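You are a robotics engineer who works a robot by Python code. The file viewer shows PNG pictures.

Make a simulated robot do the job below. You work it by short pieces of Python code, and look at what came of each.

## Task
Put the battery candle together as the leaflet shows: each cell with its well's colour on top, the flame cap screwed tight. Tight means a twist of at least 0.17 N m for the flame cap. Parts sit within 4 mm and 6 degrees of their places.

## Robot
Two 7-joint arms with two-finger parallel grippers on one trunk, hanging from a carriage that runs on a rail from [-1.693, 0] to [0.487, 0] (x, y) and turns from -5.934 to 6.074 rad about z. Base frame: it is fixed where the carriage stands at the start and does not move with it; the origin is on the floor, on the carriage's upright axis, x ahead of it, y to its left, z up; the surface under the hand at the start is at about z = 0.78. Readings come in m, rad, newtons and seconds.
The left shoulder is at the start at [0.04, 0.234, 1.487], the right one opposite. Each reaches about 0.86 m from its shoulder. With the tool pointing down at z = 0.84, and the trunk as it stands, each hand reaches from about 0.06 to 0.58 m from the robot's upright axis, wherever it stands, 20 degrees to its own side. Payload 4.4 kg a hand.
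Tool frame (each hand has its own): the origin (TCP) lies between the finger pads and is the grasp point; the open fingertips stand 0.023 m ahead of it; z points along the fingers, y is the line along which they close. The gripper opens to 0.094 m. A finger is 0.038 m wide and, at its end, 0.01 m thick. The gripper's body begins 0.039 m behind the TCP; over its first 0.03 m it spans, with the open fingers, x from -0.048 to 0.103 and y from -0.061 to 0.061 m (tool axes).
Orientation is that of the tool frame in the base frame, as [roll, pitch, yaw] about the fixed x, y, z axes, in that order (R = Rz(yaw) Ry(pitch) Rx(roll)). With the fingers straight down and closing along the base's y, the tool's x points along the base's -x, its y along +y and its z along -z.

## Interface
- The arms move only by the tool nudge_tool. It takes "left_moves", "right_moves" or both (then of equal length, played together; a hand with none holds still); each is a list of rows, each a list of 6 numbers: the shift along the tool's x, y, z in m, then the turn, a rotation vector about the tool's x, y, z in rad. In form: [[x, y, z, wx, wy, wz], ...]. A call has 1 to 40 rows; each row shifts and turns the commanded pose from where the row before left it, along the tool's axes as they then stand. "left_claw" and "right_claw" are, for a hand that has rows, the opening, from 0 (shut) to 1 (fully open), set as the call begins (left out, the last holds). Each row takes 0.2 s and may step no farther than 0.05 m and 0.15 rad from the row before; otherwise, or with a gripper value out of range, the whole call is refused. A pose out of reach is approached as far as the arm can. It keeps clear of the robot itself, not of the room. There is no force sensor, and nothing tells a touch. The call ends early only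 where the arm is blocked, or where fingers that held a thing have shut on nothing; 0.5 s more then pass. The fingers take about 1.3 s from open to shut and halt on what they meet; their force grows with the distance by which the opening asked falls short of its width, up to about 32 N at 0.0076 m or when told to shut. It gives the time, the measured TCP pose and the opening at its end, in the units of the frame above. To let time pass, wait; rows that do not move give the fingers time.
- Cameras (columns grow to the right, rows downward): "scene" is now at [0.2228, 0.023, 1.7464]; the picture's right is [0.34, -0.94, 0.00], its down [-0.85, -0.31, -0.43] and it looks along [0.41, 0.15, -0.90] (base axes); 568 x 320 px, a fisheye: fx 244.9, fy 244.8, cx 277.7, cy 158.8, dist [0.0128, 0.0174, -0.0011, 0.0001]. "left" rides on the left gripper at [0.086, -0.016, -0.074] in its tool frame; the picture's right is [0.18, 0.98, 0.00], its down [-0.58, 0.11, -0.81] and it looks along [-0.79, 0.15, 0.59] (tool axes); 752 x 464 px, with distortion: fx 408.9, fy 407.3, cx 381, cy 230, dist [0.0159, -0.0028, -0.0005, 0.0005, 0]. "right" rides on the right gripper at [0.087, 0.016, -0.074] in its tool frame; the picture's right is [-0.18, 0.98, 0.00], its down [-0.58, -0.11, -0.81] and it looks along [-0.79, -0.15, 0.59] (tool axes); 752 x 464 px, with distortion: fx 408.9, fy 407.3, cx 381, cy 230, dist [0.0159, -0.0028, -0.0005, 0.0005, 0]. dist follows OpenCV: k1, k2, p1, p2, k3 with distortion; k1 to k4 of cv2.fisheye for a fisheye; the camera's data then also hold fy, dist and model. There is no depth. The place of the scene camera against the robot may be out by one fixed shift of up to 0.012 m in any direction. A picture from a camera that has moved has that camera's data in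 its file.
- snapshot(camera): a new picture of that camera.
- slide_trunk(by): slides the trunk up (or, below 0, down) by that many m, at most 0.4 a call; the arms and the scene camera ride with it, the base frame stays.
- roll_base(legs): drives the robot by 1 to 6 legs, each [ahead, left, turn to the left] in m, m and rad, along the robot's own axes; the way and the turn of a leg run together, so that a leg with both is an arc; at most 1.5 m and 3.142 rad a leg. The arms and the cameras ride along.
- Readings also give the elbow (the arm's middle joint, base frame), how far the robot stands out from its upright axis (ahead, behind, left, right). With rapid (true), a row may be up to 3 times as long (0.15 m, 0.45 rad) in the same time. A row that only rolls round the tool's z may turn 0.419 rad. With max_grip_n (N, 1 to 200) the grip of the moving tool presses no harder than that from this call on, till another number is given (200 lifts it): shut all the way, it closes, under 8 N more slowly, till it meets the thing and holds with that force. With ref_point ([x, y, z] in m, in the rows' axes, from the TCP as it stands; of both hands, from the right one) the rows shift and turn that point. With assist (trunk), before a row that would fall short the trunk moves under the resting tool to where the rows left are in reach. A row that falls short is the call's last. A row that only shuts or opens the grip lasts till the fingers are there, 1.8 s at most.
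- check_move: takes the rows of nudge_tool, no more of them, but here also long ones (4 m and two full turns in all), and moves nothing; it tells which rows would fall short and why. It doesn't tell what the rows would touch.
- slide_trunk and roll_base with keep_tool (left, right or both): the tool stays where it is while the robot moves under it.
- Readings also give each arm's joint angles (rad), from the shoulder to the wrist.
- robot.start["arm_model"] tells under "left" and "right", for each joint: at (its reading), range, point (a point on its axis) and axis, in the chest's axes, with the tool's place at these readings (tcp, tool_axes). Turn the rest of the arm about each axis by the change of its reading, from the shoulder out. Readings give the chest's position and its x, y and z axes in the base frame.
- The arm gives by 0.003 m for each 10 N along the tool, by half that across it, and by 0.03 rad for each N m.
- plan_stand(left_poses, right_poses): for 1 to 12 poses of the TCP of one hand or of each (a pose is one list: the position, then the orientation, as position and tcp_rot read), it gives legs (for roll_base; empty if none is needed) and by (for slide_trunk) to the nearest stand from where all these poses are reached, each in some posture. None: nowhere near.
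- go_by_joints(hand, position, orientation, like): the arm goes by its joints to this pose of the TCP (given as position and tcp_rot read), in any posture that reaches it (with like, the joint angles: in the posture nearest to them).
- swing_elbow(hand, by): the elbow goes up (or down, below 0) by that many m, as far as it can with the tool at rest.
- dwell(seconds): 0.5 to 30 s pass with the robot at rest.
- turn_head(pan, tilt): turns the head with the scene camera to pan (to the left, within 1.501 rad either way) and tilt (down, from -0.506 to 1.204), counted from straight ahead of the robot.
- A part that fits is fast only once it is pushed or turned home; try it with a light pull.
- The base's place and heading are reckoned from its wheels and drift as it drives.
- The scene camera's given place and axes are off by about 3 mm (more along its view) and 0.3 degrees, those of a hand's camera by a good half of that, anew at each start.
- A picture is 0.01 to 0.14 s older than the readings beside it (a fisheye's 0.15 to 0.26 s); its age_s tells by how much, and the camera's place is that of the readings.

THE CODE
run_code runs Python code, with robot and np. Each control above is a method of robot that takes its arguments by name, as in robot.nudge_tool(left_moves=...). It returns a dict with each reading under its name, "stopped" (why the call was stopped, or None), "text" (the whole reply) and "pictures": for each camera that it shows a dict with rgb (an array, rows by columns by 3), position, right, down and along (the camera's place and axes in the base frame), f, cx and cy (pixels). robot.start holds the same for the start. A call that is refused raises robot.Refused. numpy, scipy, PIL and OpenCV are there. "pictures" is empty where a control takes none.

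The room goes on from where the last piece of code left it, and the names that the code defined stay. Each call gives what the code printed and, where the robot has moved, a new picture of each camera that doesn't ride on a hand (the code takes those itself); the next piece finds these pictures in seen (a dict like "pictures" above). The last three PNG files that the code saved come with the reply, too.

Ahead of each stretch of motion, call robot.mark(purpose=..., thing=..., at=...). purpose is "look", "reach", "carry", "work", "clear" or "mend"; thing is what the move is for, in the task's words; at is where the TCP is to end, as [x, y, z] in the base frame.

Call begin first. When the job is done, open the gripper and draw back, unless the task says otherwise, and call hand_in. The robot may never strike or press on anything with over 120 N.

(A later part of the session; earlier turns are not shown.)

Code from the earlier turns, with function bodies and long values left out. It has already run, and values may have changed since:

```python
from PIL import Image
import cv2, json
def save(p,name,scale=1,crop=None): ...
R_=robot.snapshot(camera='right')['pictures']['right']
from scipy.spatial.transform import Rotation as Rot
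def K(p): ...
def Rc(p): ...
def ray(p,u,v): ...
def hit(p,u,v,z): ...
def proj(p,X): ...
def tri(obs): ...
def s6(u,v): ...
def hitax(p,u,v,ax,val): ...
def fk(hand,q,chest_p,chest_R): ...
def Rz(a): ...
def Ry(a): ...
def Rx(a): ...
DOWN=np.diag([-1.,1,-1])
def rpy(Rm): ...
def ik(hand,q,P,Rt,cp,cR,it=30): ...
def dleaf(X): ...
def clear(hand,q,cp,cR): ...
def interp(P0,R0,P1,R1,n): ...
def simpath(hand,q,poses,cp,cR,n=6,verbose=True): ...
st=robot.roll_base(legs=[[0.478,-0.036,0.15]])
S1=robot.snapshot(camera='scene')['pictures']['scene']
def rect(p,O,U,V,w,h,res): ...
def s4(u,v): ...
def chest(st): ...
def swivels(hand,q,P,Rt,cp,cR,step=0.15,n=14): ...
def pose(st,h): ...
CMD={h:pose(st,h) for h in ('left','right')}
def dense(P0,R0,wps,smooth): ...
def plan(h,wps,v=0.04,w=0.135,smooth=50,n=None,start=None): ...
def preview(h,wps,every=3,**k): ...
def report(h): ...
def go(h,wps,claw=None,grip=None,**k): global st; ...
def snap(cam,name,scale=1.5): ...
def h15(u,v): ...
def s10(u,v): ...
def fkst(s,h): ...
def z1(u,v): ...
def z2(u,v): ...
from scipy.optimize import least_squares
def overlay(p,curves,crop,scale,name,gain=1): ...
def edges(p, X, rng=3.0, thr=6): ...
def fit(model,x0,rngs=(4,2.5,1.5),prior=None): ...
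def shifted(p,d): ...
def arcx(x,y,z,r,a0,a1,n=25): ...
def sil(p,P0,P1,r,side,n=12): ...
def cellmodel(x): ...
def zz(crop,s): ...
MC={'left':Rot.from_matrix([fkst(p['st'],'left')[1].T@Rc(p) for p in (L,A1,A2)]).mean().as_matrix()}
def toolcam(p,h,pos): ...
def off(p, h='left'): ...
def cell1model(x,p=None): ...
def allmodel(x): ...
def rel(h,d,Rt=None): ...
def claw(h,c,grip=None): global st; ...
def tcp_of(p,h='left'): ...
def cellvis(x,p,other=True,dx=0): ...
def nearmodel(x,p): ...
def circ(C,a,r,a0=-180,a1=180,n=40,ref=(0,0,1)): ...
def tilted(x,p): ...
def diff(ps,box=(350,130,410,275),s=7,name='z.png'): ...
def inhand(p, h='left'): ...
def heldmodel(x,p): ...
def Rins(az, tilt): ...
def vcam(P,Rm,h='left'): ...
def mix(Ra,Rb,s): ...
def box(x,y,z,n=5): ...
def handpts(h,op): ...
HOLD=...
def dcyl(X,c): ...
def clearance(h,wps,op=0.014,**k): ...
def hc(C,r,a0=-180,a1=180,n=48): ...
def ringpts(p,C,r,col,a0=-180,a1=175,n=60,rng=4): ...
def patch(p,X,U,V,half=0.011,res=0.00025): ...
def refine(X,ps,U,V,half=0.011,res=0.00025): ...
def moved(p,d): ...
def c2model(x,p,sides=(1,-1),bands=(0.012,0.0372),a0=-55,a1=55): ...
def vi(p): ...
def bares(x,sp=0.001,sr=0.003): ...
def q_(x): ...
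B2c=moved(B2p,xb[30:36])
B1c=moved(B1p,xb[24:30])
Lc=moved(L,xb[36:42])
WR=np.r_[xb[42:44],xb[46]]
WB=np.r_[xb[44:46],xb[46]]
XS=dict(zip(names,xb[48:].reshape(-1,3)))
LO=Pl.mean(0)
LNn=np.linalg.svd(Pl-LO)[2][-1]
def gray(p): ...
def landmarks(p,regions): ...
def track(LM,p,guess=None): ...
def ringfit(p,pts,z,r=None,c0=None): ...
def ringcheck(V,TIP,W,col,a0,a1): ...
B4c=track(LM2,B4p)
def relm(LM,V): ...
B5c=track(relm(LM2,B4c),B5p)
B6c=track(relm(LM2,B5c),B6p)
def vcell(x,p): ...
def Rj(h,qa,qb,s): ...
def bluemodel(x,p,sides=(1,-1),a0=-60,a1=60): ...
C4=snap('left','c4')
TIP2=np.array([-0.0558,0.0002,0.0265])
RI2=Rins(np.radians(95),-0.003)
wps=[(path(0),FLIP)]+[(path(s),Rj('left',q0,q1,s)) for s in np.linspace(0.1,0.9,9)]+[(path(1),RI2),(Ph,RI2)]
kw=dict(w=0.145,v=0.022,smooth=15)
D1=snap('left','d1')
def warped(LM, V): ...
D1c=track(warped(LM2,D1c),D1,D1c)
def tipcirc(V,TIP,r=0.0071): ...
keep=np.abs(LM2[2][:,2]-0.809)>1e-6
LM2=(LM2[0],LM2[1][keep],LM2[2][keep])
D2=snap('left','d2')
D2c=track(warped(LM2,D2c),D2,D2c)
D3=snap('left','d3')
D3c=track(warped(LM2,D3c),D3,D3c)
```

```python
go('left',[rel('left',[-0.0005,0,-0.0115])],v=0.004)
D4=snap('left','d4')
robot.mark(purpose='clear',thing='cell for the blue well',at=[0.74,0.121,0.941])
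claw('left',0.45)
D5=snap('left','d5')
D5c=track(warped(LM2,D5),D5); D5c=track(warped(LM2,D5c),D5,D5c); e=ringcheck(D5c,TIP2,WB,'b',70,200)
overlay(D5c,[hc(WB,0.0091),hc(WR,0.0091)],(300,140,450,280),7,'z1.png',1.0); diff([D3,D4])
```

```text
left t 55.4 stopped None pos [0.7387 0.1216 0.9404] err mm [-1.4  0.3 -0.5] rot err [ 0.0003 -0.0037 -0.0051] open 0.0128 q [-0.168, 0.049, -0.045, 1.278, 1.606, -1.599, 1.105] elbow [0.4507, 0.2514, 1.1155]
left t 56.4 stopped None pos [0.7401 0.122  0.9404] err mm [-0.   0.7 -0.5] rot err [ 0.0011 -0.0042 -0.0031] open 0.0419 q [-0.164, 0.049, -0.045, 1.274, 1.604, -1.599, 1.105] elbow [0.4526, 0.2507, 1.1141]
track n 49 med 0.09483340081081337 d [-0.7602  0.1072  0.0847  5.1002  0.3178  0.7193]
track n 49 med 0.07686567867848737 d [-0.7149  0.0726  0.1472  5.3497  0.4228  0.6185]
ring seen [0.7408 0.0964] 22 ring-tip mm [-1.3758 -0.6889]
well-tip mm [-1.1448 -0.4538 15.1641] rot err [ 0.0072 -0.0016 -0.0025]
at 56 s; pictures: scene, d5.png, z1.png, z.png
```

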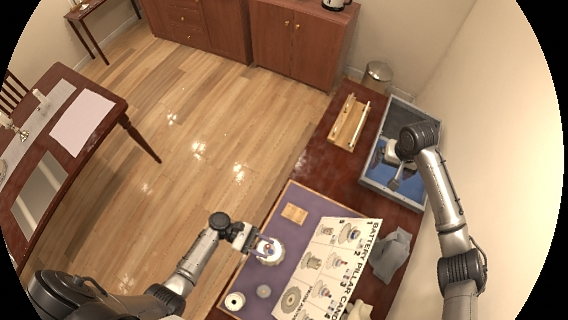

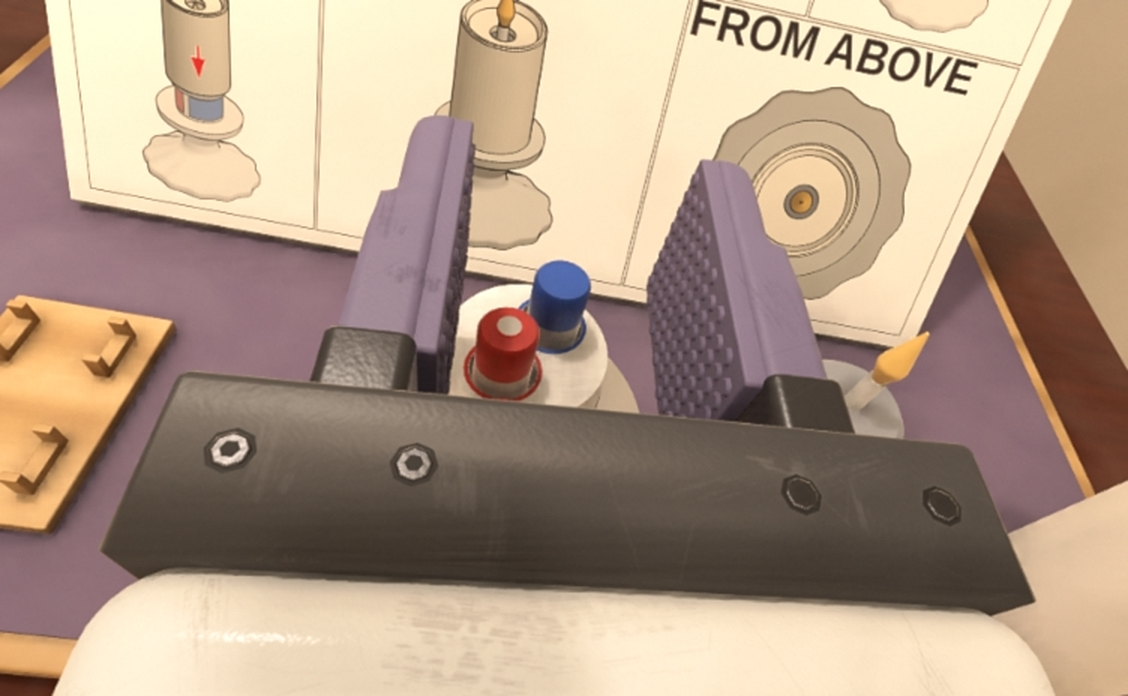

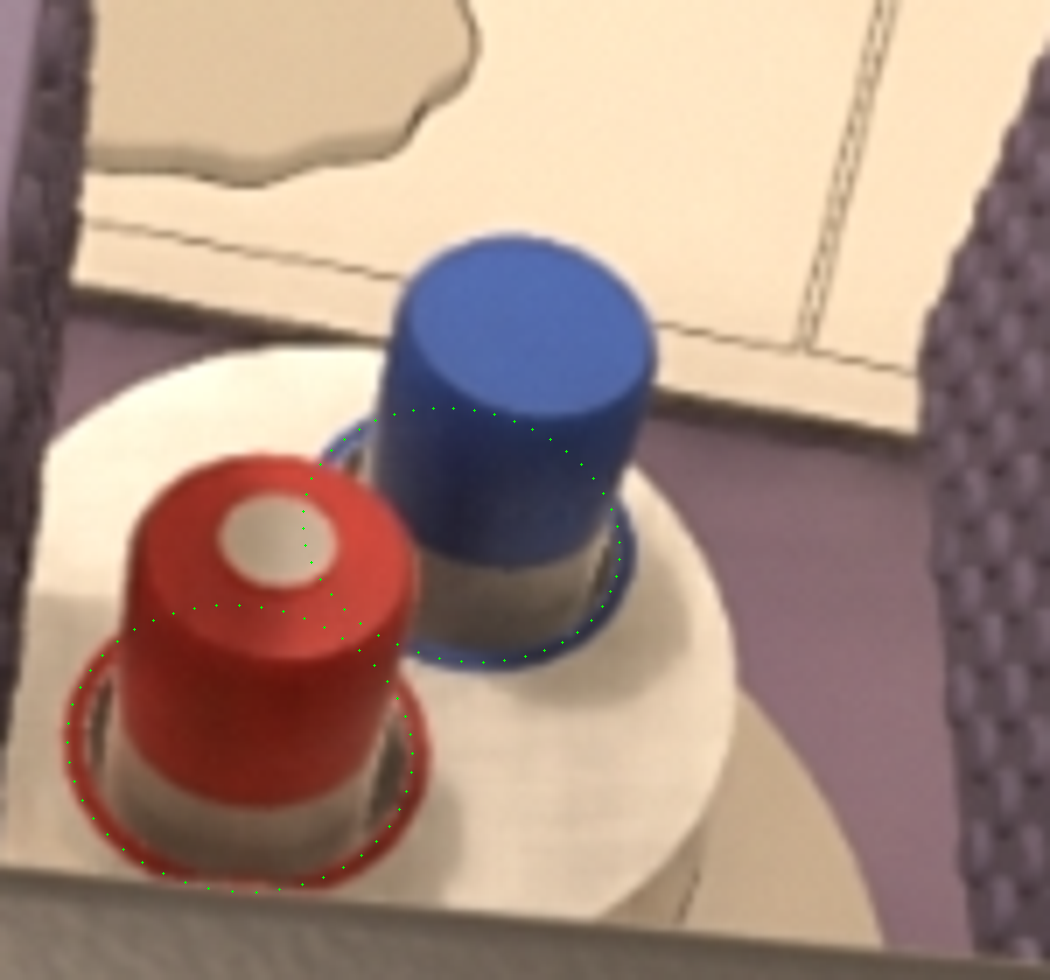

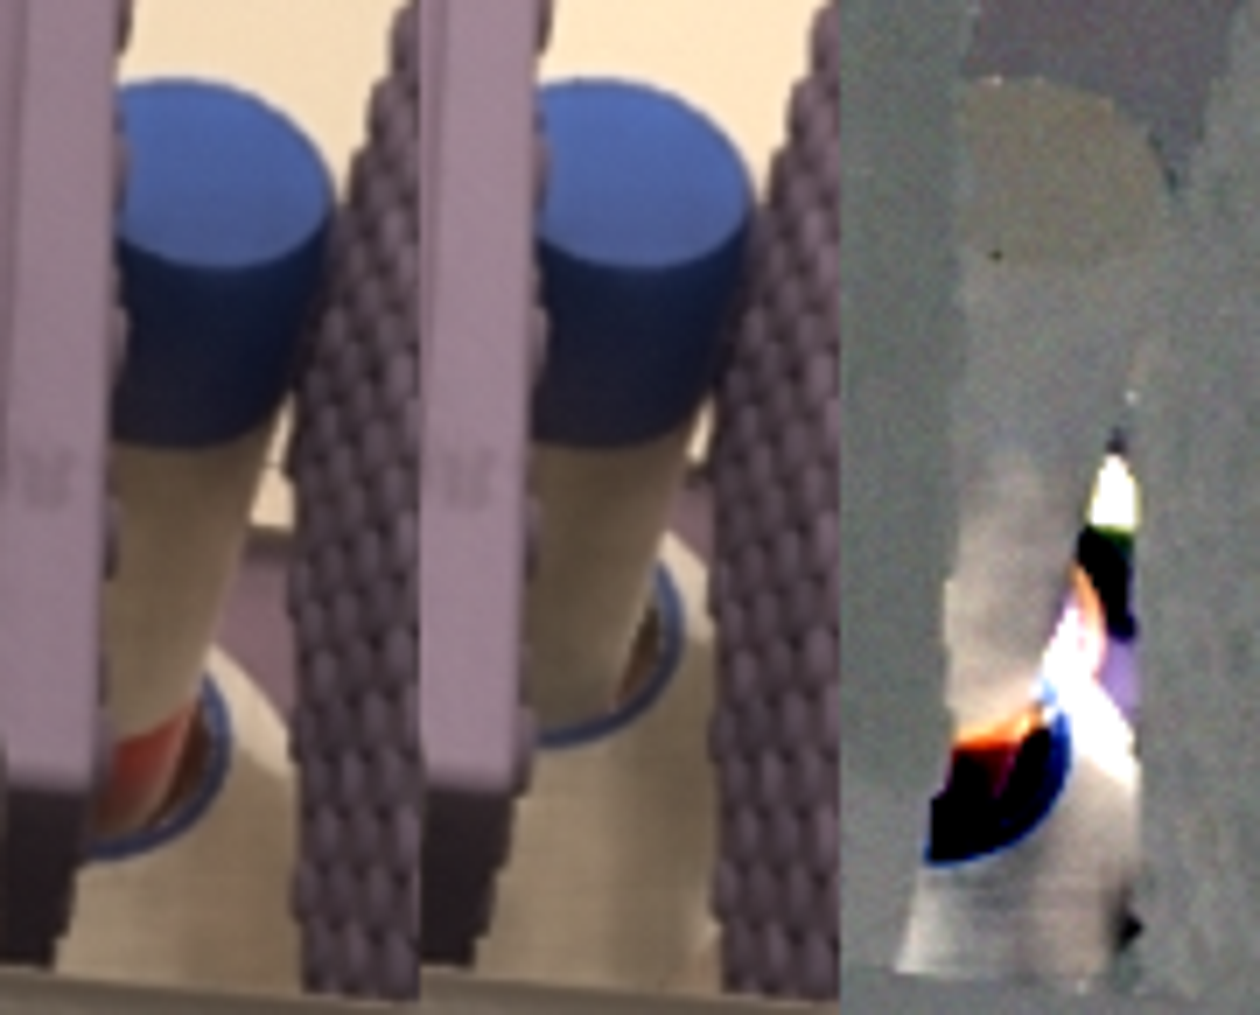

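```python
xv=fit(lambda x:[m for i,m in enumerate(vcell(x,D5c)) if i!=2],[0.7408,0.0964,0.917,0,0],prior=lambda x:np.r_[x[3:]/0.01,(x[:2]-[0.7408,0.0964])/0.0005]); print('blue out',xv,xv[2]-WB[2])
AX=(WR+WB)/2-[0.0002,0.0002,0]; print('axis',AX)
# correct the scene picture with known points
kn=[(WB,s10(556,622)),(WR,s10(527,568)),(XS['LF'],s4(486,467)),(XS['bd1'],s10(935,228)),(XS['bd2'],s10(866,357)),(np.array([0.8915,0.1395,0.796]),s10(655,255))]
o=least_squares(lambda d:np.r_[np.concatenate([(proj(moved(S1,d),X)[0]-uv)/0.3 for X,uv in kn]),d/([0.007]*3+[0.005]*3)],np.zeros(6),x_scale=1e-3); S1c=moved(S1,o.x); print(o.x,o.fun[:12]*0.3)
print('flame tip',tri([(B2c,*h15(911,322)),(B6c,*h15(990,273)),(D5c,*h15(928,333)),(S1c,*s10(481,1024))]))
print('flame tip hand only',tri([(B2c,*h15(911,322)),(B6c,*h15(990,273)),(D5c,*h15(928,333))]))
print('stem foot',tri([(B2c,*h15(840,373)),(B6c,*h15(896,339)),(S1c,*s10(486,1018))]))
print('sleeve hole',tri([(B2c,*h15(1121,538)),(S1c,*s10(188,1124))]))
overlay(B6c,[],(510,170,680,295),7,'z.png')
def platemodel(x):
    C=np.r_[AX[:2],x[0]]
    return [(B1c,hc(C,x[1],140,300)),(Lc,hc(C,x[1],190,330)),(B5c,hc(C,x[1],-55,-5,12)),(D3c,hc(C,x[1],-50,-25,8))]
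xp=fit(platemodel,[0.864,0.04],rngs=(7,4,2)); print('plate',xp)
xo=fit(lambda x:[(B1c,hc(np.r_[x[:2],AX[2]],x[2])),(B6c,hc(np.r_[x[:2],AX[2]],x[2],60,130)),(B6c,hc(np.r_[x[:2],AX[2]],x[2],235,310))],[*AX[:2],0.021]); print('neck',xo)
overlay(Lc,[hc(np.r_[AX[:2],xp[0]],xp[1]),hc(AX,xo[2]),hc(np.r_[AX[:2],0.795],0.058)],(40,55,180,215),7,'z1.png')
```

```text
rms 0.424 n 115
blue out [ 0.7402  0.0961  0.9172 -0.0038 -0.0019] 0.017480660134123527
axis [0.7459 0.1049 0.8997]
[ 0.0038 -0.0087 -0.0042 -0.0006 -0.0004  0.0025] [ 0.2411 -0.1922  0.2219  0.2641  0.6348  0.134  -0.8256 -0.0796 -0.4213
  0.1806  0.1517 -0.3025]
flame tip (array([0.6053, 0.0528, 0.8777]), [array([-0. , -0.2]), array([-0.7, -0.5]), array([-0.1,  0. ]), array([-0.1,  0. ])])
flame tip hand only (array([0.606 , 0.0537, 0.8786]), [array([0.1, 0.2]), array([-0.2, -0.3]), array([0.2, 0.1])])
stem foot (array([0.6032, 0.052 , 0.8262]), [array([0.8, 0.1]), array([-0.4,  0.3]), array([ 0.1, -0. ])])
sleeve hole (array([0.5209, 0.1214, 0.8635]), [array([0.4, 0.5]), array([0.1, 0. ])])
rms 0.429 n 107
plate [0.8613 0.041 ]
rms 0.287 n 138
neck [0.7461 0.1053 0.021 ]
at 56 s; pictures: z.png, z1.png
```

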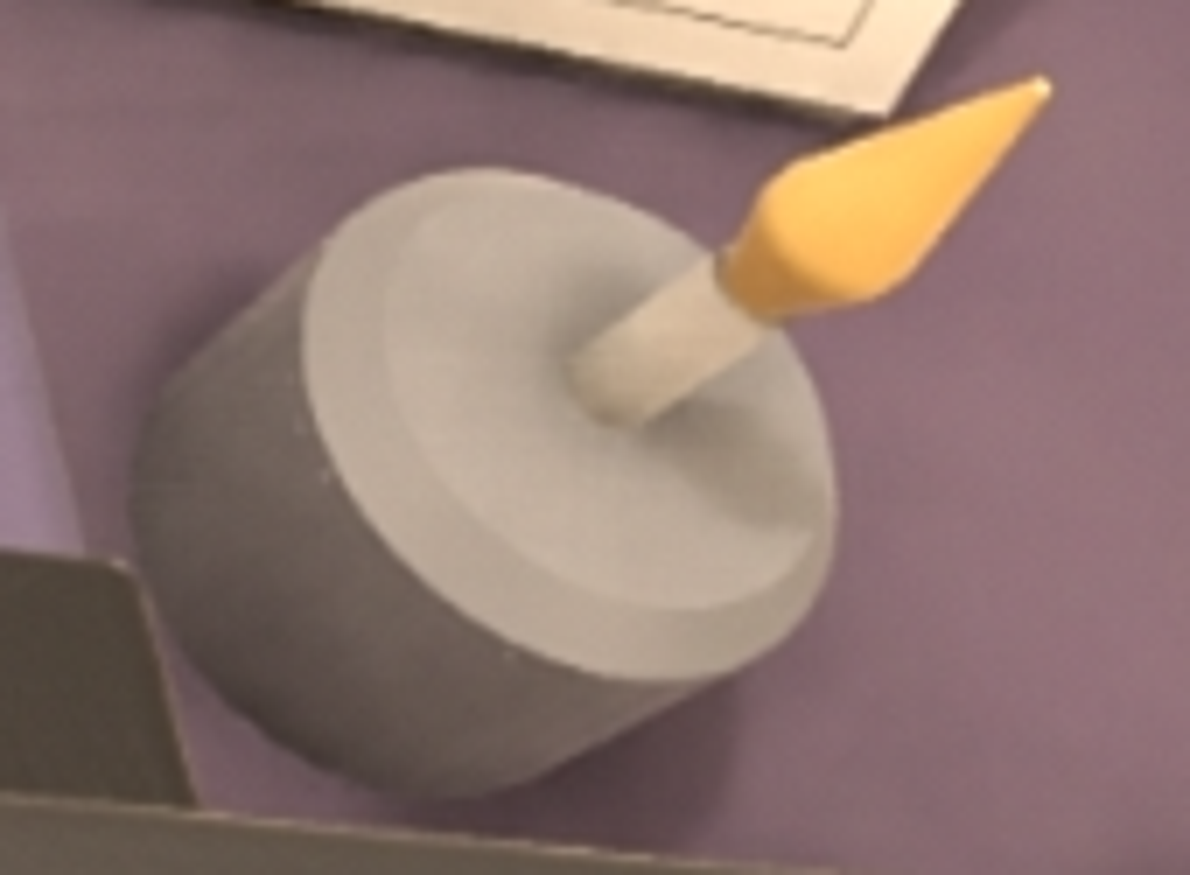

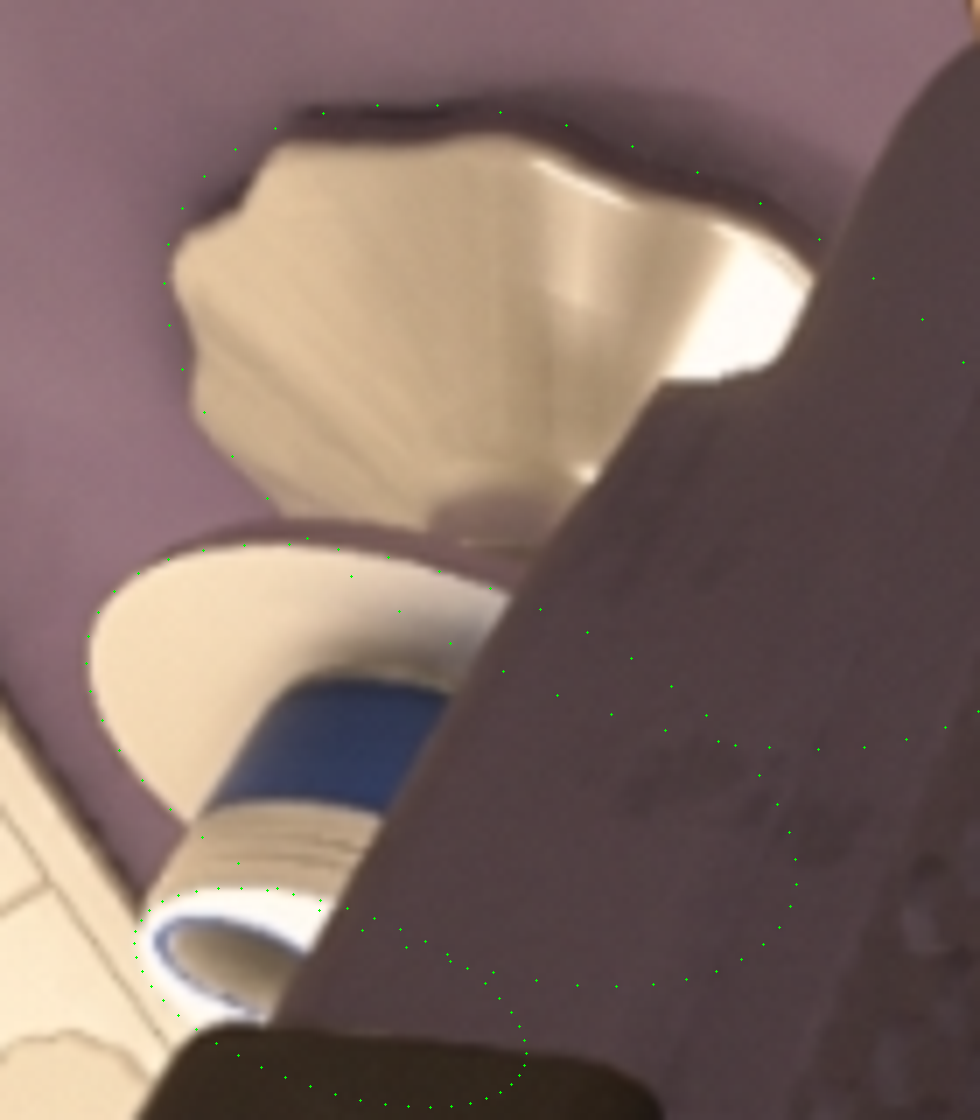

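```python
def azim(p,C): return np.degrees(np.arctan2(p['position'][1]-C[1],p['position'][0]-C[0]))
def capmodel(x,ps,top=True):
    cx,cy,z0,z1,z2,r,r2=x; out=[]
    for p in ps:
        a=azim(p,[cx,cy])
        out+=[(p,hc([cx,cy,z1],r,a-100,a+100)),(p,hc([cx,cy,z0],r,a-45,a+70))]+[(p,sil(p,[cx,cy,z0+0.003],[cx,cy,z1-0.002],r,s)) for s in (1,-1)]
        if top: out.append((p,hc([cx,cy,z2],r2,a-60,a+80)))
    return out
xcap=fit(lambda x:capmodel(x,[B4c,B5c,B6c]),[0.6048,0.0528,0.793,0.824,0.828,0.025,0.021],rngs=(5,3,2),prior=lambda x:(x[:2]-[0.6053,0.0528])/0.0002); print(xcap)
overlay(B6c,[X for p,X in capmodel(xcap,[B6c])]+[[[*xcap[:2],0.8777]]],(510,170,680,295),7,'z.png')
LA=np.array([0.545,-0.009,0.794]); LU=np.array([0,-0.5,0.866]); LN=0.305
HOLD[:]=[((0.746,0.105),0.022,0.79,0.918),((0.746,0.105),0.041,0.85,0.862),((0.746,0.105),0.058,0.79,0.805),((0.605,0.053),0.026,0.79,0.828),((0.522,0.122),0.032,0.79,0.88)]
cp,cR=chest(st); CMD['right']=pose(st,'right'); qr=np.array(st['right_joint angles'])
def Rcam(az): return Rz(az-np.pi)@DOWN
for z in (0.843,):
    for q in swivels('right',qr,[0.605,0.053,z],DOWN,cp,cR)[:5]:
        c=clear('right',q,cp,cR); print('   leaf %.3f miny %.2f'%c[:2],np.round(c[2],2),np.round(q,2))
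qh,e=ik('right',[1.0,-0.12,-2.33,1.65,0.75,-1.1,-2.3],np.array([0.605,0.053,0.93]),Rcam(np.pi/2),cp,cR); print(qh,e)
for s in np.linspace(0,1,11):
    q=qr+(qh-qr)*s; P,Rm,_,_=fk('right',q,cp,cR); c=clear('right',q,cp,cR); X=np.vstack(list(handpts('right',0.094).values()))@Rm.T+P
    print(round(s,1),P,'arm-leaf %.3f miny %.2f'%c[:2],'hand-leaf %.3f holder %.3f'%(dleaf(X).min(),dcyl(X,HOLD[0])),Rm[:,2])
simpath('right',qh,[('cap',[0.605,0.053,0.843],Rcam(np.pi/2)),('up',[0.62,0.058,0.97],Rcam(np.pi/2)),('over',[0.746,0.105,0.98],Rcam(np.pi/2)),('on',[0.746,0.105,0.94],Rcam(np.pi/2))],cp,cR);
```

```text
rms 0.352 n 451
[0.6052 0.0527 0.7924 0.8236 0.8285 0.0255 0.0209]
   leaf 0.132 miny -0.23 [ 0.79 -0.11  1.22] [ 0.83 -0.17 -2.55  1.48  0.69 -0.93  2.5 ]
   leaf 0.111 miny -0.23 [ 0.78 -0.14  1.2 ] [ 0.77 -0.09 -2.44  1.48  0.64 -1.    2.4 ]
   leaf 0.078 miny -0.23 [ 0.76 -0.17  1.18] [ 0.67  0.01 -2.26  1.48  0.56 -1.09  2.24]
   leaf 0.051 miny -0.23 [ 0.74 -0.2   1.16] [ 0.55  0.09 -2.08  1.48  0.47 -1.17  2.09]
   leaf 0.028 miny -0.23 [ 0.7  -0.23  1.14] [ 0.42  0.14 -1.9   1.48  0.38 -1.23  1.94]
[ 0.9269 -0.0841 -2.3927  1.7977  0.6882 -1.1563 -2.2025] 8.265211590083622e-05
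0.0 [ 1.0911 -0.1103  1.1367] arm-leaf 0.223 miny -0.32 hand-leaf 0.115 holder 0.384 [ 0.0019  0.0006 -1.    ]
0.1 [ 1.06   -0.0543  1.1119] arm-leaf 0.203 miny -0.30 hand-leaf 0.114 holder 0.315 [ 0.0309 -0.0243 -0.9992]
0.2 [ 1.021  -0.0039  1.0878] arm-leaf 0.186 miny -0.28 hand-leaf 0.112 holder 0.254 [ 0.0599 -0.0353 -0.9976]
0.3 [0.9751 0.0394 1.0644] arm-leaf 0.175 miny -0.26 hand-leaf 0.120 holder 0.193 [ 0.0847 -0.034  -0.9958]
0.4 [0.9236 0.0739 1.0417] arm-leaf 0.166 miny -0.24 hand-leaf 0.134 holder 0.136 [ 0.1019 -0.0234 -0.9945]
0.5 [0.8681 0.0984 1.0199] arm-leaf 0.161 miny -0.23 hand-leaf 0.141 holder 0.093 [ 0.1091 -0.0074 -0.994 ]
0.6 [0.8106 0.1119 0.9991] arm-leaf 0.159 miny -0.23 hand-leaf 0.139 holder 0.060 [ 0.1051  0.0095 -0.9944]
0.7 [0.7532 0.114  0.9793] arm-leaf 0.159 miny -0.23 hand-leaf 0.130 holder 0.039 [ 0.0901  0.0228 -0.9957]
0.8 [0.6983 0.1045 0.961 ] arm-leaf 0.158 miny -0.23 hand-leaf 0.117 holder 0.021 [ 0.0656  0.028  -0.9975]
0.9 [0.6482 0.0839 0.9445] arm-leaf 0.157 miny -0.23 hand-leaf 0.106 holder 0.023 [ 0.0344  0.0213 -0.9992]
1.0 [0.605  0.053  0.9301] arm-leaf 0.155 miny -0.23 hand-leaf 0.093 holder 0.064 [ 0.0001  0.0001 -1.    ]
  right cap: err 0.000 leaf 0.116 miny -0.23 elbow [ 0.79 -0.13  1.21] q [ 0.78 -0.11 -2.46  1.48  0.65 -0.98 -2.29]
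  right up: err 0.000 leaf 0.125 miny -0.23 elbow [ 0.85 -0.13  1.27] q [ 1.01 -0.08 -2.34  1.9   0.75 -1.2  -2.2 ]
  right over: err 0.000 leaf 0.191 miny -0.23 elbow [ 0.88 -0.13  1.32] q [ 1.17 -0.06 -2.25  1.68  1.02 -1.03 -2.53]
  right on: err 0.000 leaf 0.201 miny -0.23 elbow [ 0.86 -0.13  1.3 ] q [ 1.1  -0.08 -2.28  1.56  1.   -0.98 -2.57]
at 56 s; pictures: z.png
```

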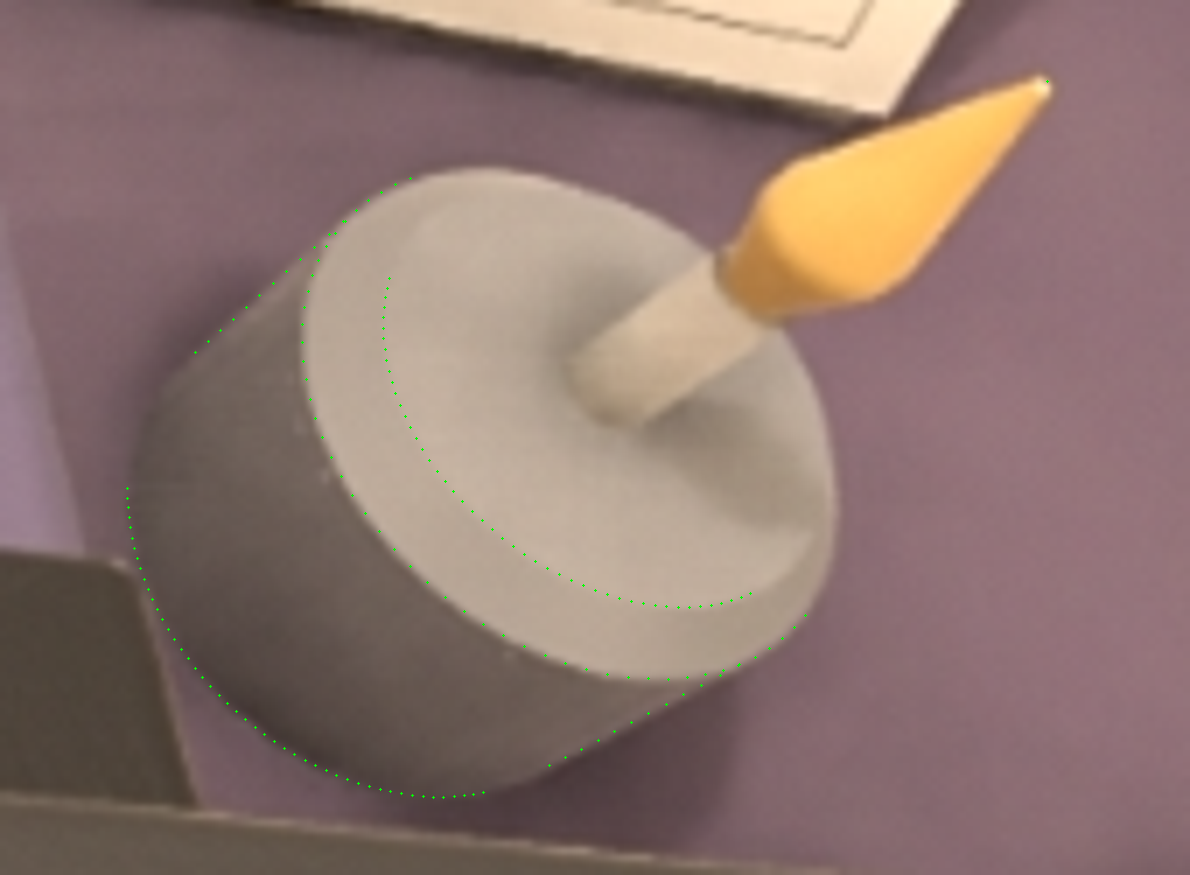

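```python
RH=Rins(np.radians(93),np.radians(5)); AX=np.array([0.7460,0.1050,0.8997])
PHold=np.array([AX[0],AX[1],0.860])+0.017*np.array([np.cos(np.radians(93)),np.sin(np.radians(93)),0])
offL=CMD['left'][0]-tcp_of(D5c)[0]; print(offL,CMD['left'][0]-tcp_of(D5)[0])
robot.mark(purpose='reach',thing='candle foot',at=PHold.tolist())
go('left',[(np.r_[PHold[:2]+offL[:2]*0.6,0.932],mix(RI2,RH,0.5)),(PHold+offL*0.6+[0,0,0.033],RH)],claw=1,v=0.01,w=0.03,smooth=5)
E1=snap('left','e1')
E1c=track(warped(LM2,E1),E1); E1c=track(warped(LM2,E1c),E1,E1c)
def neckfit(V,arcs,c0=None):
    return fit(lambda x:[(V,hc([x[0],x[1],AX[2]],0.021,a,b)) for a,b in arcs],AX[:2] if c0 is None else c0)
xn=neckfit(E1c,[(10,200),(300,360)]); print(xn,tcp_of(E1c)[0])
overlay(E1c,[hc([*xn,AX[2]],0.021),hc([*xn,0.8613],0.041)],(220,40,560,300),4,'z1.png')
```

```text
[-0.0001 -0.0021  0.0005] [-0.0008 -0.0015  0.0002]
left t 58.2 stopped None pos [0.7445 0.1203 0.8914] err mm [-0.5 -0.4 -1.9] rot err [ 0.0015  0.0007 -0.0011] open 0.0935 q [-0.08, 0.056, -0.082, 1.072, 1.532, -1.557, 0.988] elbow [0.4828, 0.2573, 1.1127]
track n 10 med 0.2554803658105191 d [-0.9431  1.8758 -1.7601 -0.9755  1.9802 -0.0554]
track n 10 med 0.2698894732167829 d [-1.0164  1.944  -1.7916 -1.2198  1.8721  0.1712]
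rms 0.515 n 79
[0.746  0.1065] [0.7445 0.1218 0.8915]
at 58 s; pictures: scene, e1.png, z1.png
```

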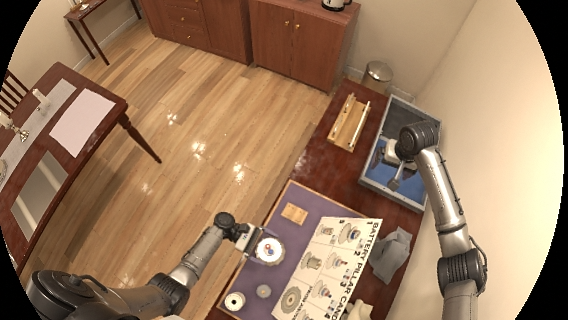

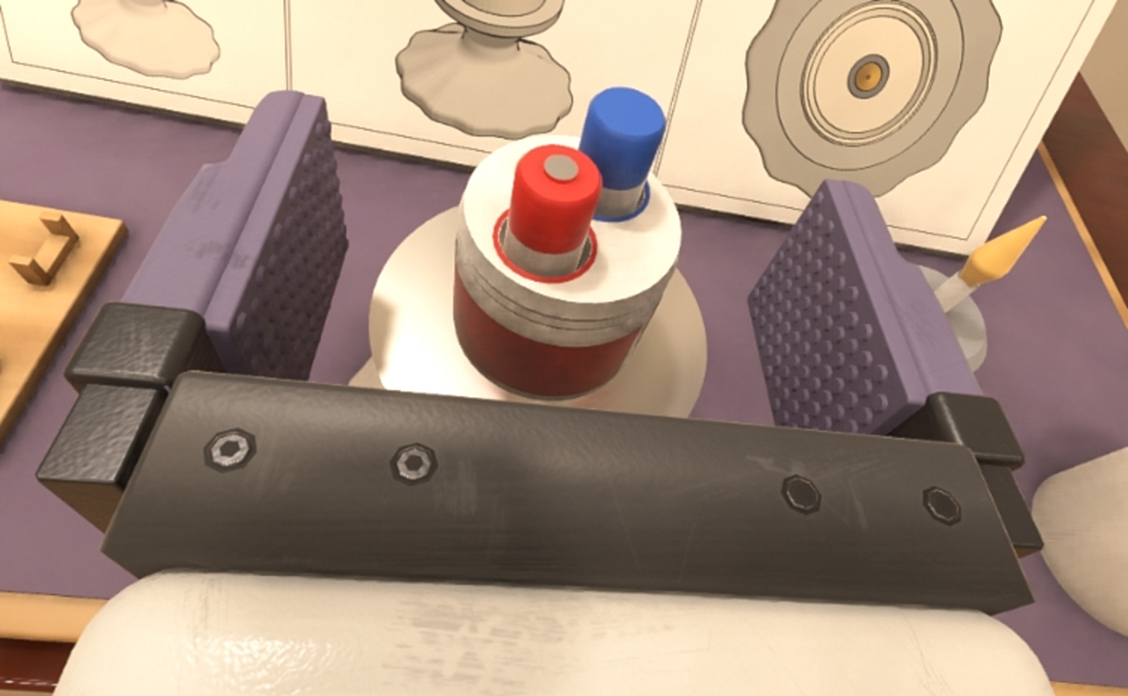

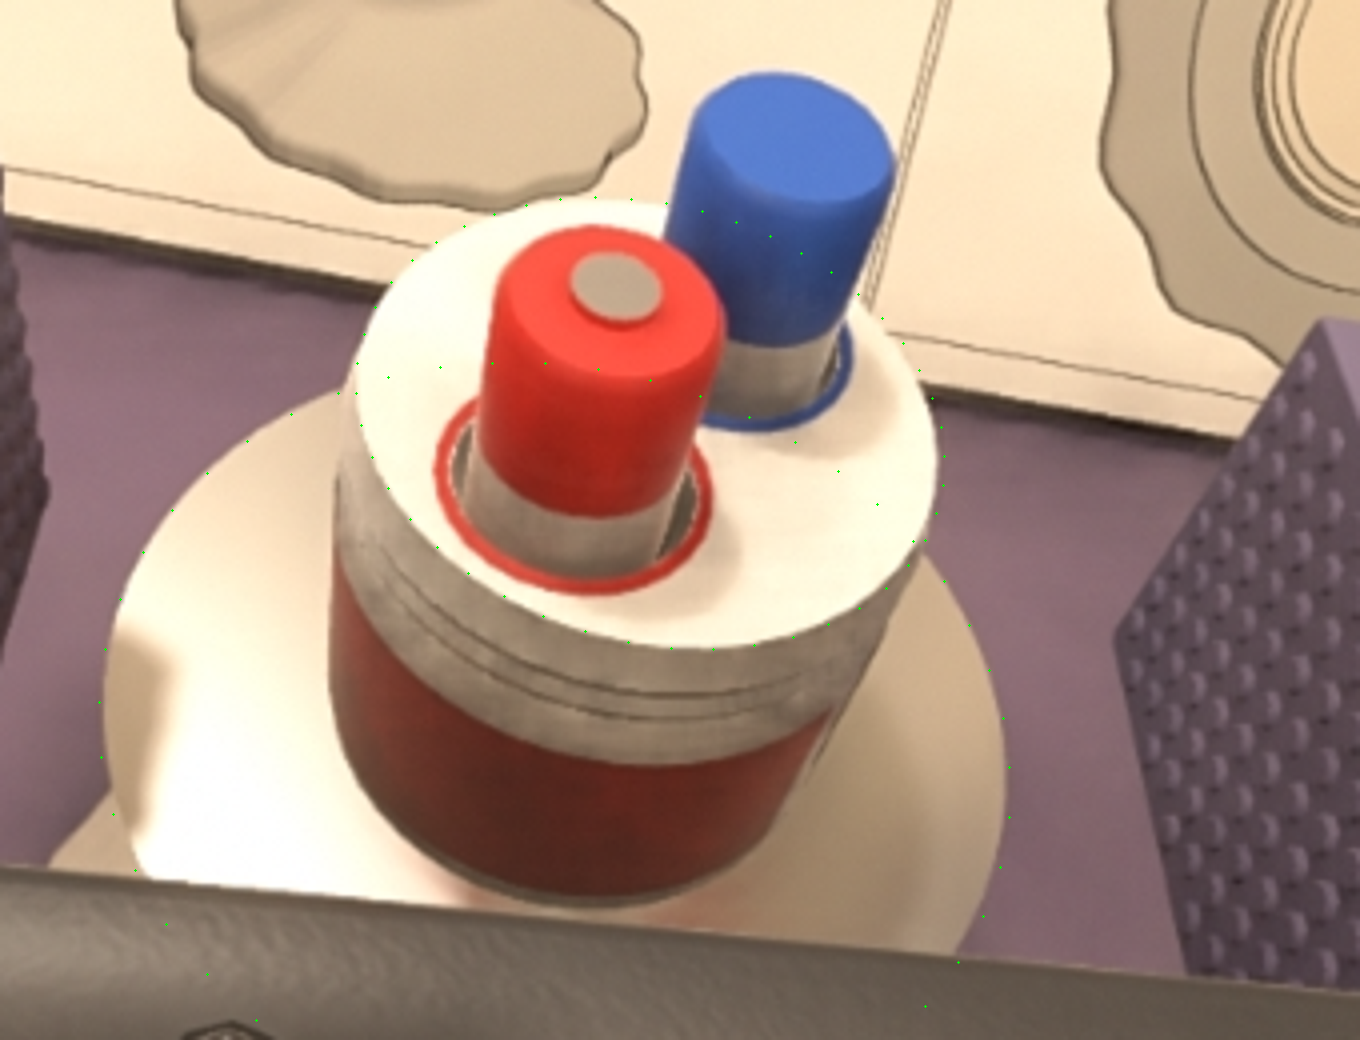

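```python
go('left',[rel('left',[0.001,0.0005,-0.031])],v=0.01)
robot.mark(purpose='work',thing='candle foot',at=PHold.tolist())
claw('left',0,grip=30)
E2=snap('left','e2'); print(tcp_of(E2)[0])
overlay(E2,[hc(AX,0.021),hc([*AX[:2],0.8613],0.041)],(150,0,600,300),3,'z1.png')
```

```text
left t 59.6 stopped None pos [0.7463 0.1219 0.8616] err mm [ 0.3  0.7 -0.7] rot err [ 0.0005 -0.0002 -0.003 ] open 0.0935 q [0.005, 0.047, -0.082, 0.853, 1.531, -1.555, 0.853] elbow [0.5146, 0.2621, 1.1141]
left t 60.8 stopped None pos [0.7454 0.1212 0.8613] err mm [-0.6 -0.  -1. ] rot err [-0.0006  0.0014 -0.0051] open 0.0813 q [0.003, 0.047, -0.082, 0.853, 1.531, -1.555, 0.853] elbow [0.5152, 0.2541, 1.112]
[0.7465 0.1223 0.8619]
at 61 s; pictures: scene, e2.png, z1.png
```

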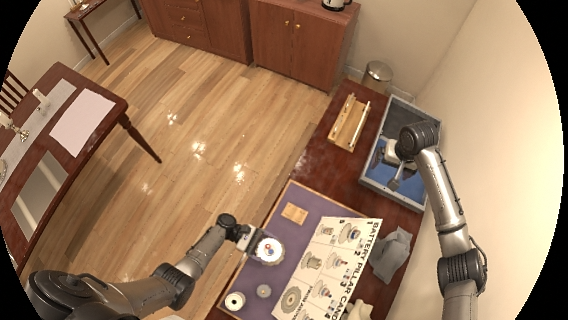

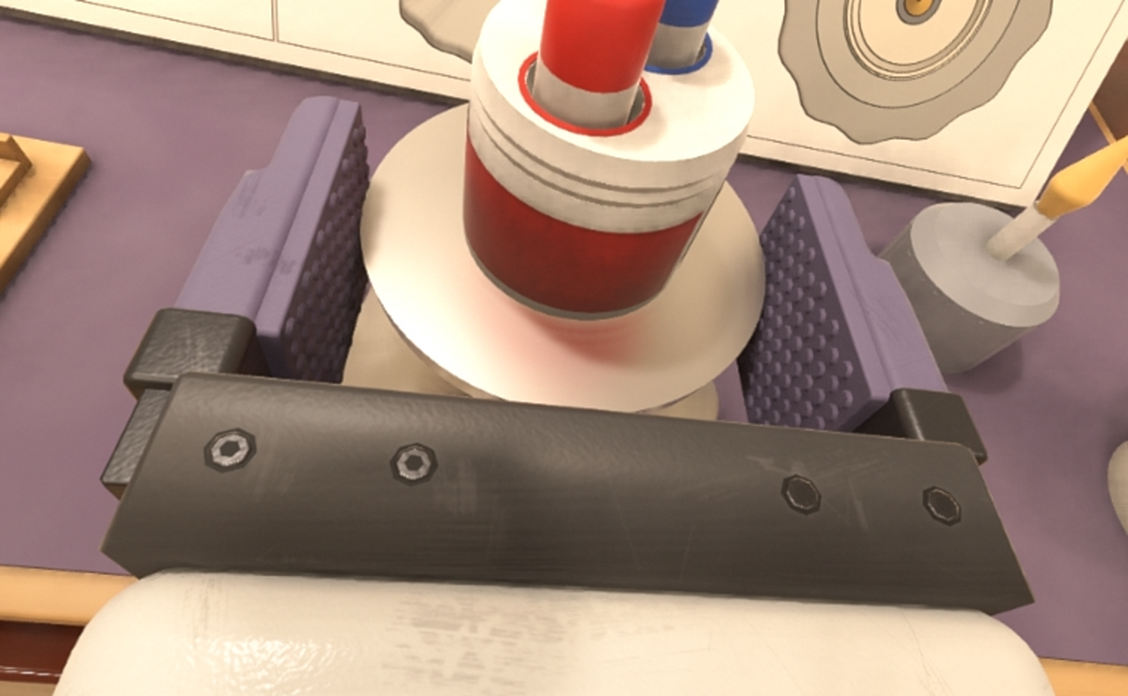

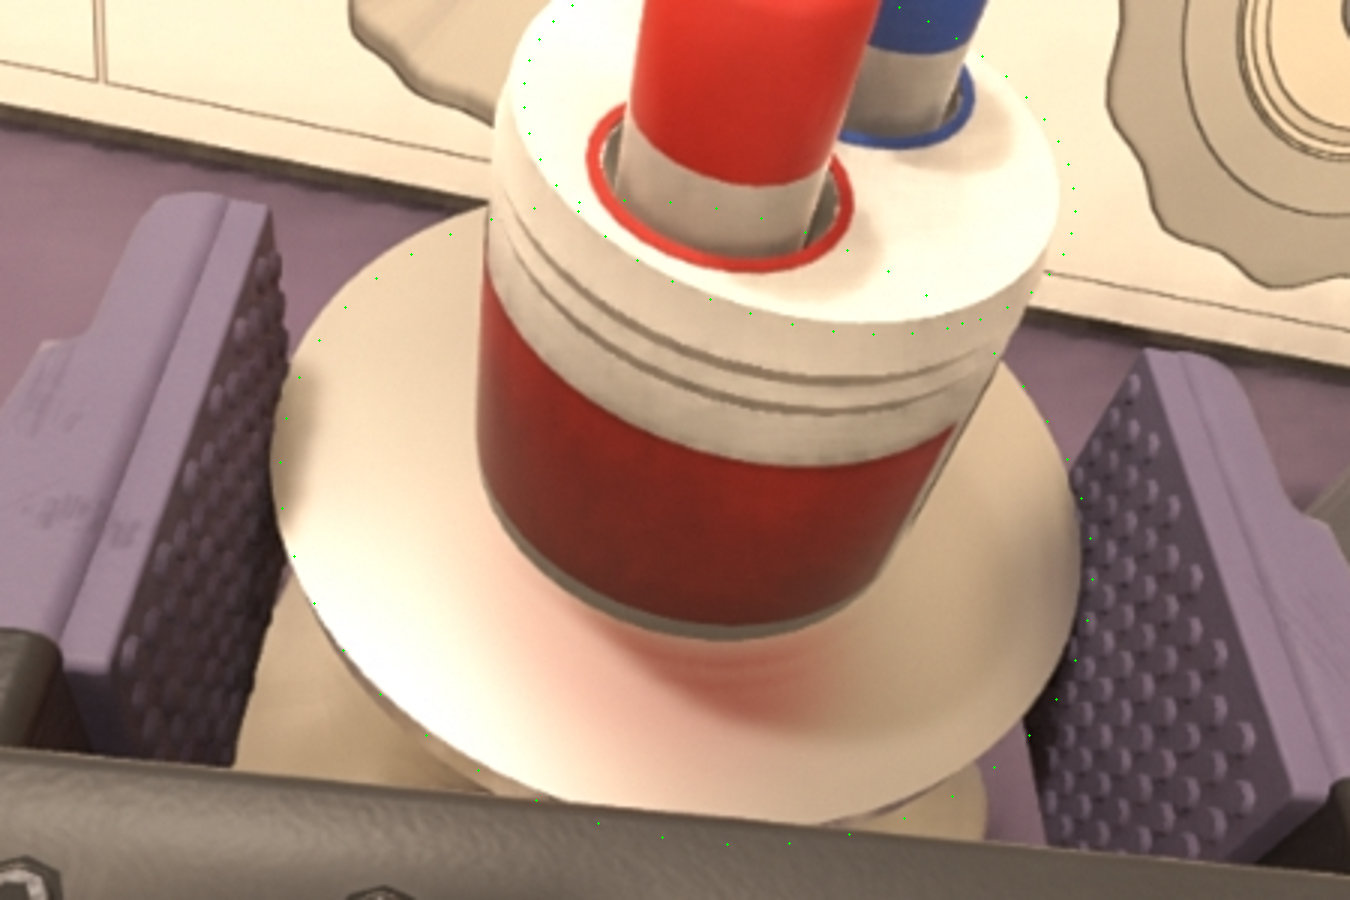

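```python
cp,cR=chest(st); qr=np.array(st['right_joint angles']); AZ0=np.radians(95)
PC=np.array([0.607,0.053,0.995])
qg,e=ik('right',[0.79,-0.11,-2.46,1.48,0.65,-0.98,-2.37],np.array([0.605,0.053,0.843]),Rcam(AZ0),cp,cR)
qh=simpath('right',qg,[('hover',PC,Rcam(AZ0))],cp,cR)
PL,RL,ptsL,_=fk('left',st['left_joint angles'],cp,cR); XL=np.vstack(list(handpts('left',0.082).values()))@RL.T+PL; FL=np.linspace(ptsL[3],ptsL[5],12)
from scipy.spatial.distance import cdist
for s in np.linspace(0,1,11):
    q=qr+(qh-qr)*s; P,Rm,_,_=fk('right',q,cp,cR); c=clear('right',q,cp,cR); X=np.vstack(list(handpts('right',0.094).values()))@Rm.T+P
    print(round(s,1),P,'arm-leaf %.3f miny %.2f'%c[:2],'hand-leaf %.3f holder %.3f lefthand %.3f leftarm %.3f'%(dleaf(X).min(),dcyl(X,HOLD[0]),cdist(X,XL).min(),cdist(X,FL).min()))
robot.mark(purpose='reach',thing='flame cap',at=[0.605,0.053,0.842])
st=robot.go_by_joints(hand='right',position=PC.tolist(),orientation=rpy(Rcam(AZ0)),like=qh.tolist())
CMD['right']=(PC,Rcam(AZ0)); report('right'); report('left')
```

```text
right hover: err 0.000 leaf 0.127 miny -0.23 elbow [ 0.85 -0.13  1.28] q [ 1.03 -0.08 -2.33  1.99  0.75 -1.26 -2.23]
0.0 [ 1.0907 -0.1103  1.1365] arm-leaf 0.223 miny -0.32 hand-leaf 0.114 holder 0.384 lefthand 0.380 leftarm 0.523
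0.1 [ 1.0605 -0.0503  1.123 ] arm-leaf 0.210 miny -0.30 hand-leaf 0.120 holder 0.320 lefthand 0.320 leftarm 0.457
0.2 [1.0217 0.0037 1.1094] arm-leaf 0.199 miny -0.28 hand-leaf 0.130 holder 0.265 lefthand 0.261 leftarm 0.393
0.3 [0.9755 0.0497 1.0953] arm-leaf 0.191 miny -0.26 hand-leaf 0.142 holder 0.211 lefthand 0.197 leftarm 0.334
0.4 [0.9232 0.086  1.0808] arm-leaf 0.188 miny -0.24 hand-leaf 0.160 holder 0.163 lefthand 0.150 leftarm 0.291
0.5 [0.8669 0.1112 1.0658] arm-leaf 0.188 miny -0.23 hand-leaf 0.173 holder 0.128 lefthand 0.118 leftarm 0.252
0.6 [0.8088 0.1241 1.0505] arm-leaf 0.189 miny -0.23 hand-leaf 0.175 holder 0.105 lefthand 0.064 leftarm 0.177
0.7 [0.7513 0.1244 1.0351] arm-leaf 0.191 miny -0.23 hand-leaf 0.167 holder 0.089 lefthand 0.043 leftarm 0.122
0.8 [0.6969 0.1121 1.0203] arm-leaf 0.193 miny -0.23 hand-leaf 0.156 holder 0.078 lefthand 0.069 leftarm 0.105
0.9 [0.6481 0.0879 1.0066] arm-leaf 0.194 miny -0.23 hand-leaf 0.144 holder 0.068 lefthand 0.091 leftarm 0.127
1.0 [0.607 0.053 0.995] arm-leaf 0.194 miny -0.23 hand-leaf 0.121 holder 0.081 lefthand 0.097 leftarm 0.111
right t 64.9 stopped None pos [0.6071 0.0533 0.9961] err mm [0.1 0.3 1.1] rot err [ 0.0039  0.0009 -0.0011] open 0.094 q [0.953, -0.007, -2.25, 1.991, 0.71, -1.339, -2.325] elbow [0.8365, -0.157, 1.2509]
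left t 64.9 stopped None pos [0.7455 0.1212 0.8613] err mm [-0.5 -0.  -1. ] rot err [-0.0006  0.0014 -0.0051] open 0.0813 q [0.005, 0.047, -0.084, 0.852, 1.531, -1.557, 0.853] elbow [0.5158, 0.2556, 1.1136]
at 65 s; pictures: scene
```

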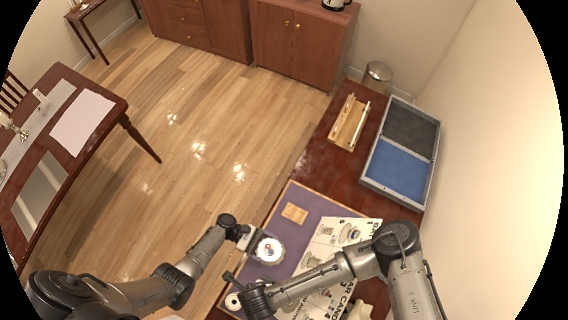

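```python
F1=snap('right','f1')
R_['st']=robot.start
MC['right']=Rot.from_matrix([fkst(p['st'],'right')[1].T@Rc(p) for p in (R_,F1)]+[pose(p['st'],'right')[1].T@Rc(p) for p in (R_,F1)]).mean().as_matrix(); print(MC['right'],MC['left'])
preview('right',[([0.605,0.053,0.842],Rcam(AZ0))],v=0.03,every=1)
im=np.asarray(R_['rgb']); 
Image.fromarray(np.clip(im*1.6,0,255).astype(np.uint8)).crop((90,100,290,300)).resize((1000,1000),Image.BICUBIC).save('z.png')
Image.fromarray(np.clip(np.asarray(F1['rgb'])*1.6,0,255).astype(np.uint8)).crop((510,40,710,280)).resize((1000,1200),Image.BICUBIC).save('z1.png')
```

```text
[[-0.1841 -0.581  -0.7928]
 [ 0.9829 -0.109  -0.1484]
 [-0.0002 -0.8066  0.5911]] [[ 0.1837 -0.5813 -0.7927]
 [ 0.983   0.108   0.1486]
 [-0.0008 -0.8065  0.5912]]
0 [0.607 0.053 0.982] cam [0.615 0.14  1.056] e0.000 leaf 0.162 elb [ 0.84 -0.16  1.25] [ 0.94 -0.01 -2.26  1.95  0.7  -1.32 -2.34]
1 [0.606 0.053 0.957] cam [0.615 0.14  1.031] e0.000 leaf 0.148 elb [ 0.83 -0.16  1.24] [ 0.9  -0.01 -2.29  1.88  0.67 -1.27 -2.36]
2 [0.606 0.053 0.931] cam [0.615 0.14  1.005] e0.000 leaf 0.135 elb [ 0.82 -0.16  1.23] [ 0.87 -0.02 -2.31  1.8   0.65 -1.22 -2.38]
3 [0.606 0.053 0.906] cam [0.614 0.14  0.98 ] e0.000 leaf 0.123 elb [ 0.81 -0.16  1.22] [ 0.83 -0.02 -2.33  1.72  0.64 -1.17 -2.4 ]
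4 [0.605 0.053 0.88 ] cam [0.614 0.14  0.954] e0.000 leaf 0.111 elb [ 0.8  -0.16  1.21] [ 0.79 -0.03 -2.34  1.63  0.62 -1.12 -2.43]
5 [0.605 0.053 0.855] cam [0.614 0.14  0.929] e0.000 leaf 0.101 elb [ 0.78 -0.15  1.2 ] [ 0.75 -0.04 -2.36  1.53  0.61 -1.06 -2.45]
6 [0.605 0.053 0.842] cam [0.613 0.14  0.916] e0.000 leaf 0.097 elb [ 0.78 -0.15  1.19] [ 0.73 -0.05 -2.37  1.48  0.61 -1.03 -2.47]
7 every row is in reach
at 65 s; pictures: scene, f1.png, z.png, z1.png
```

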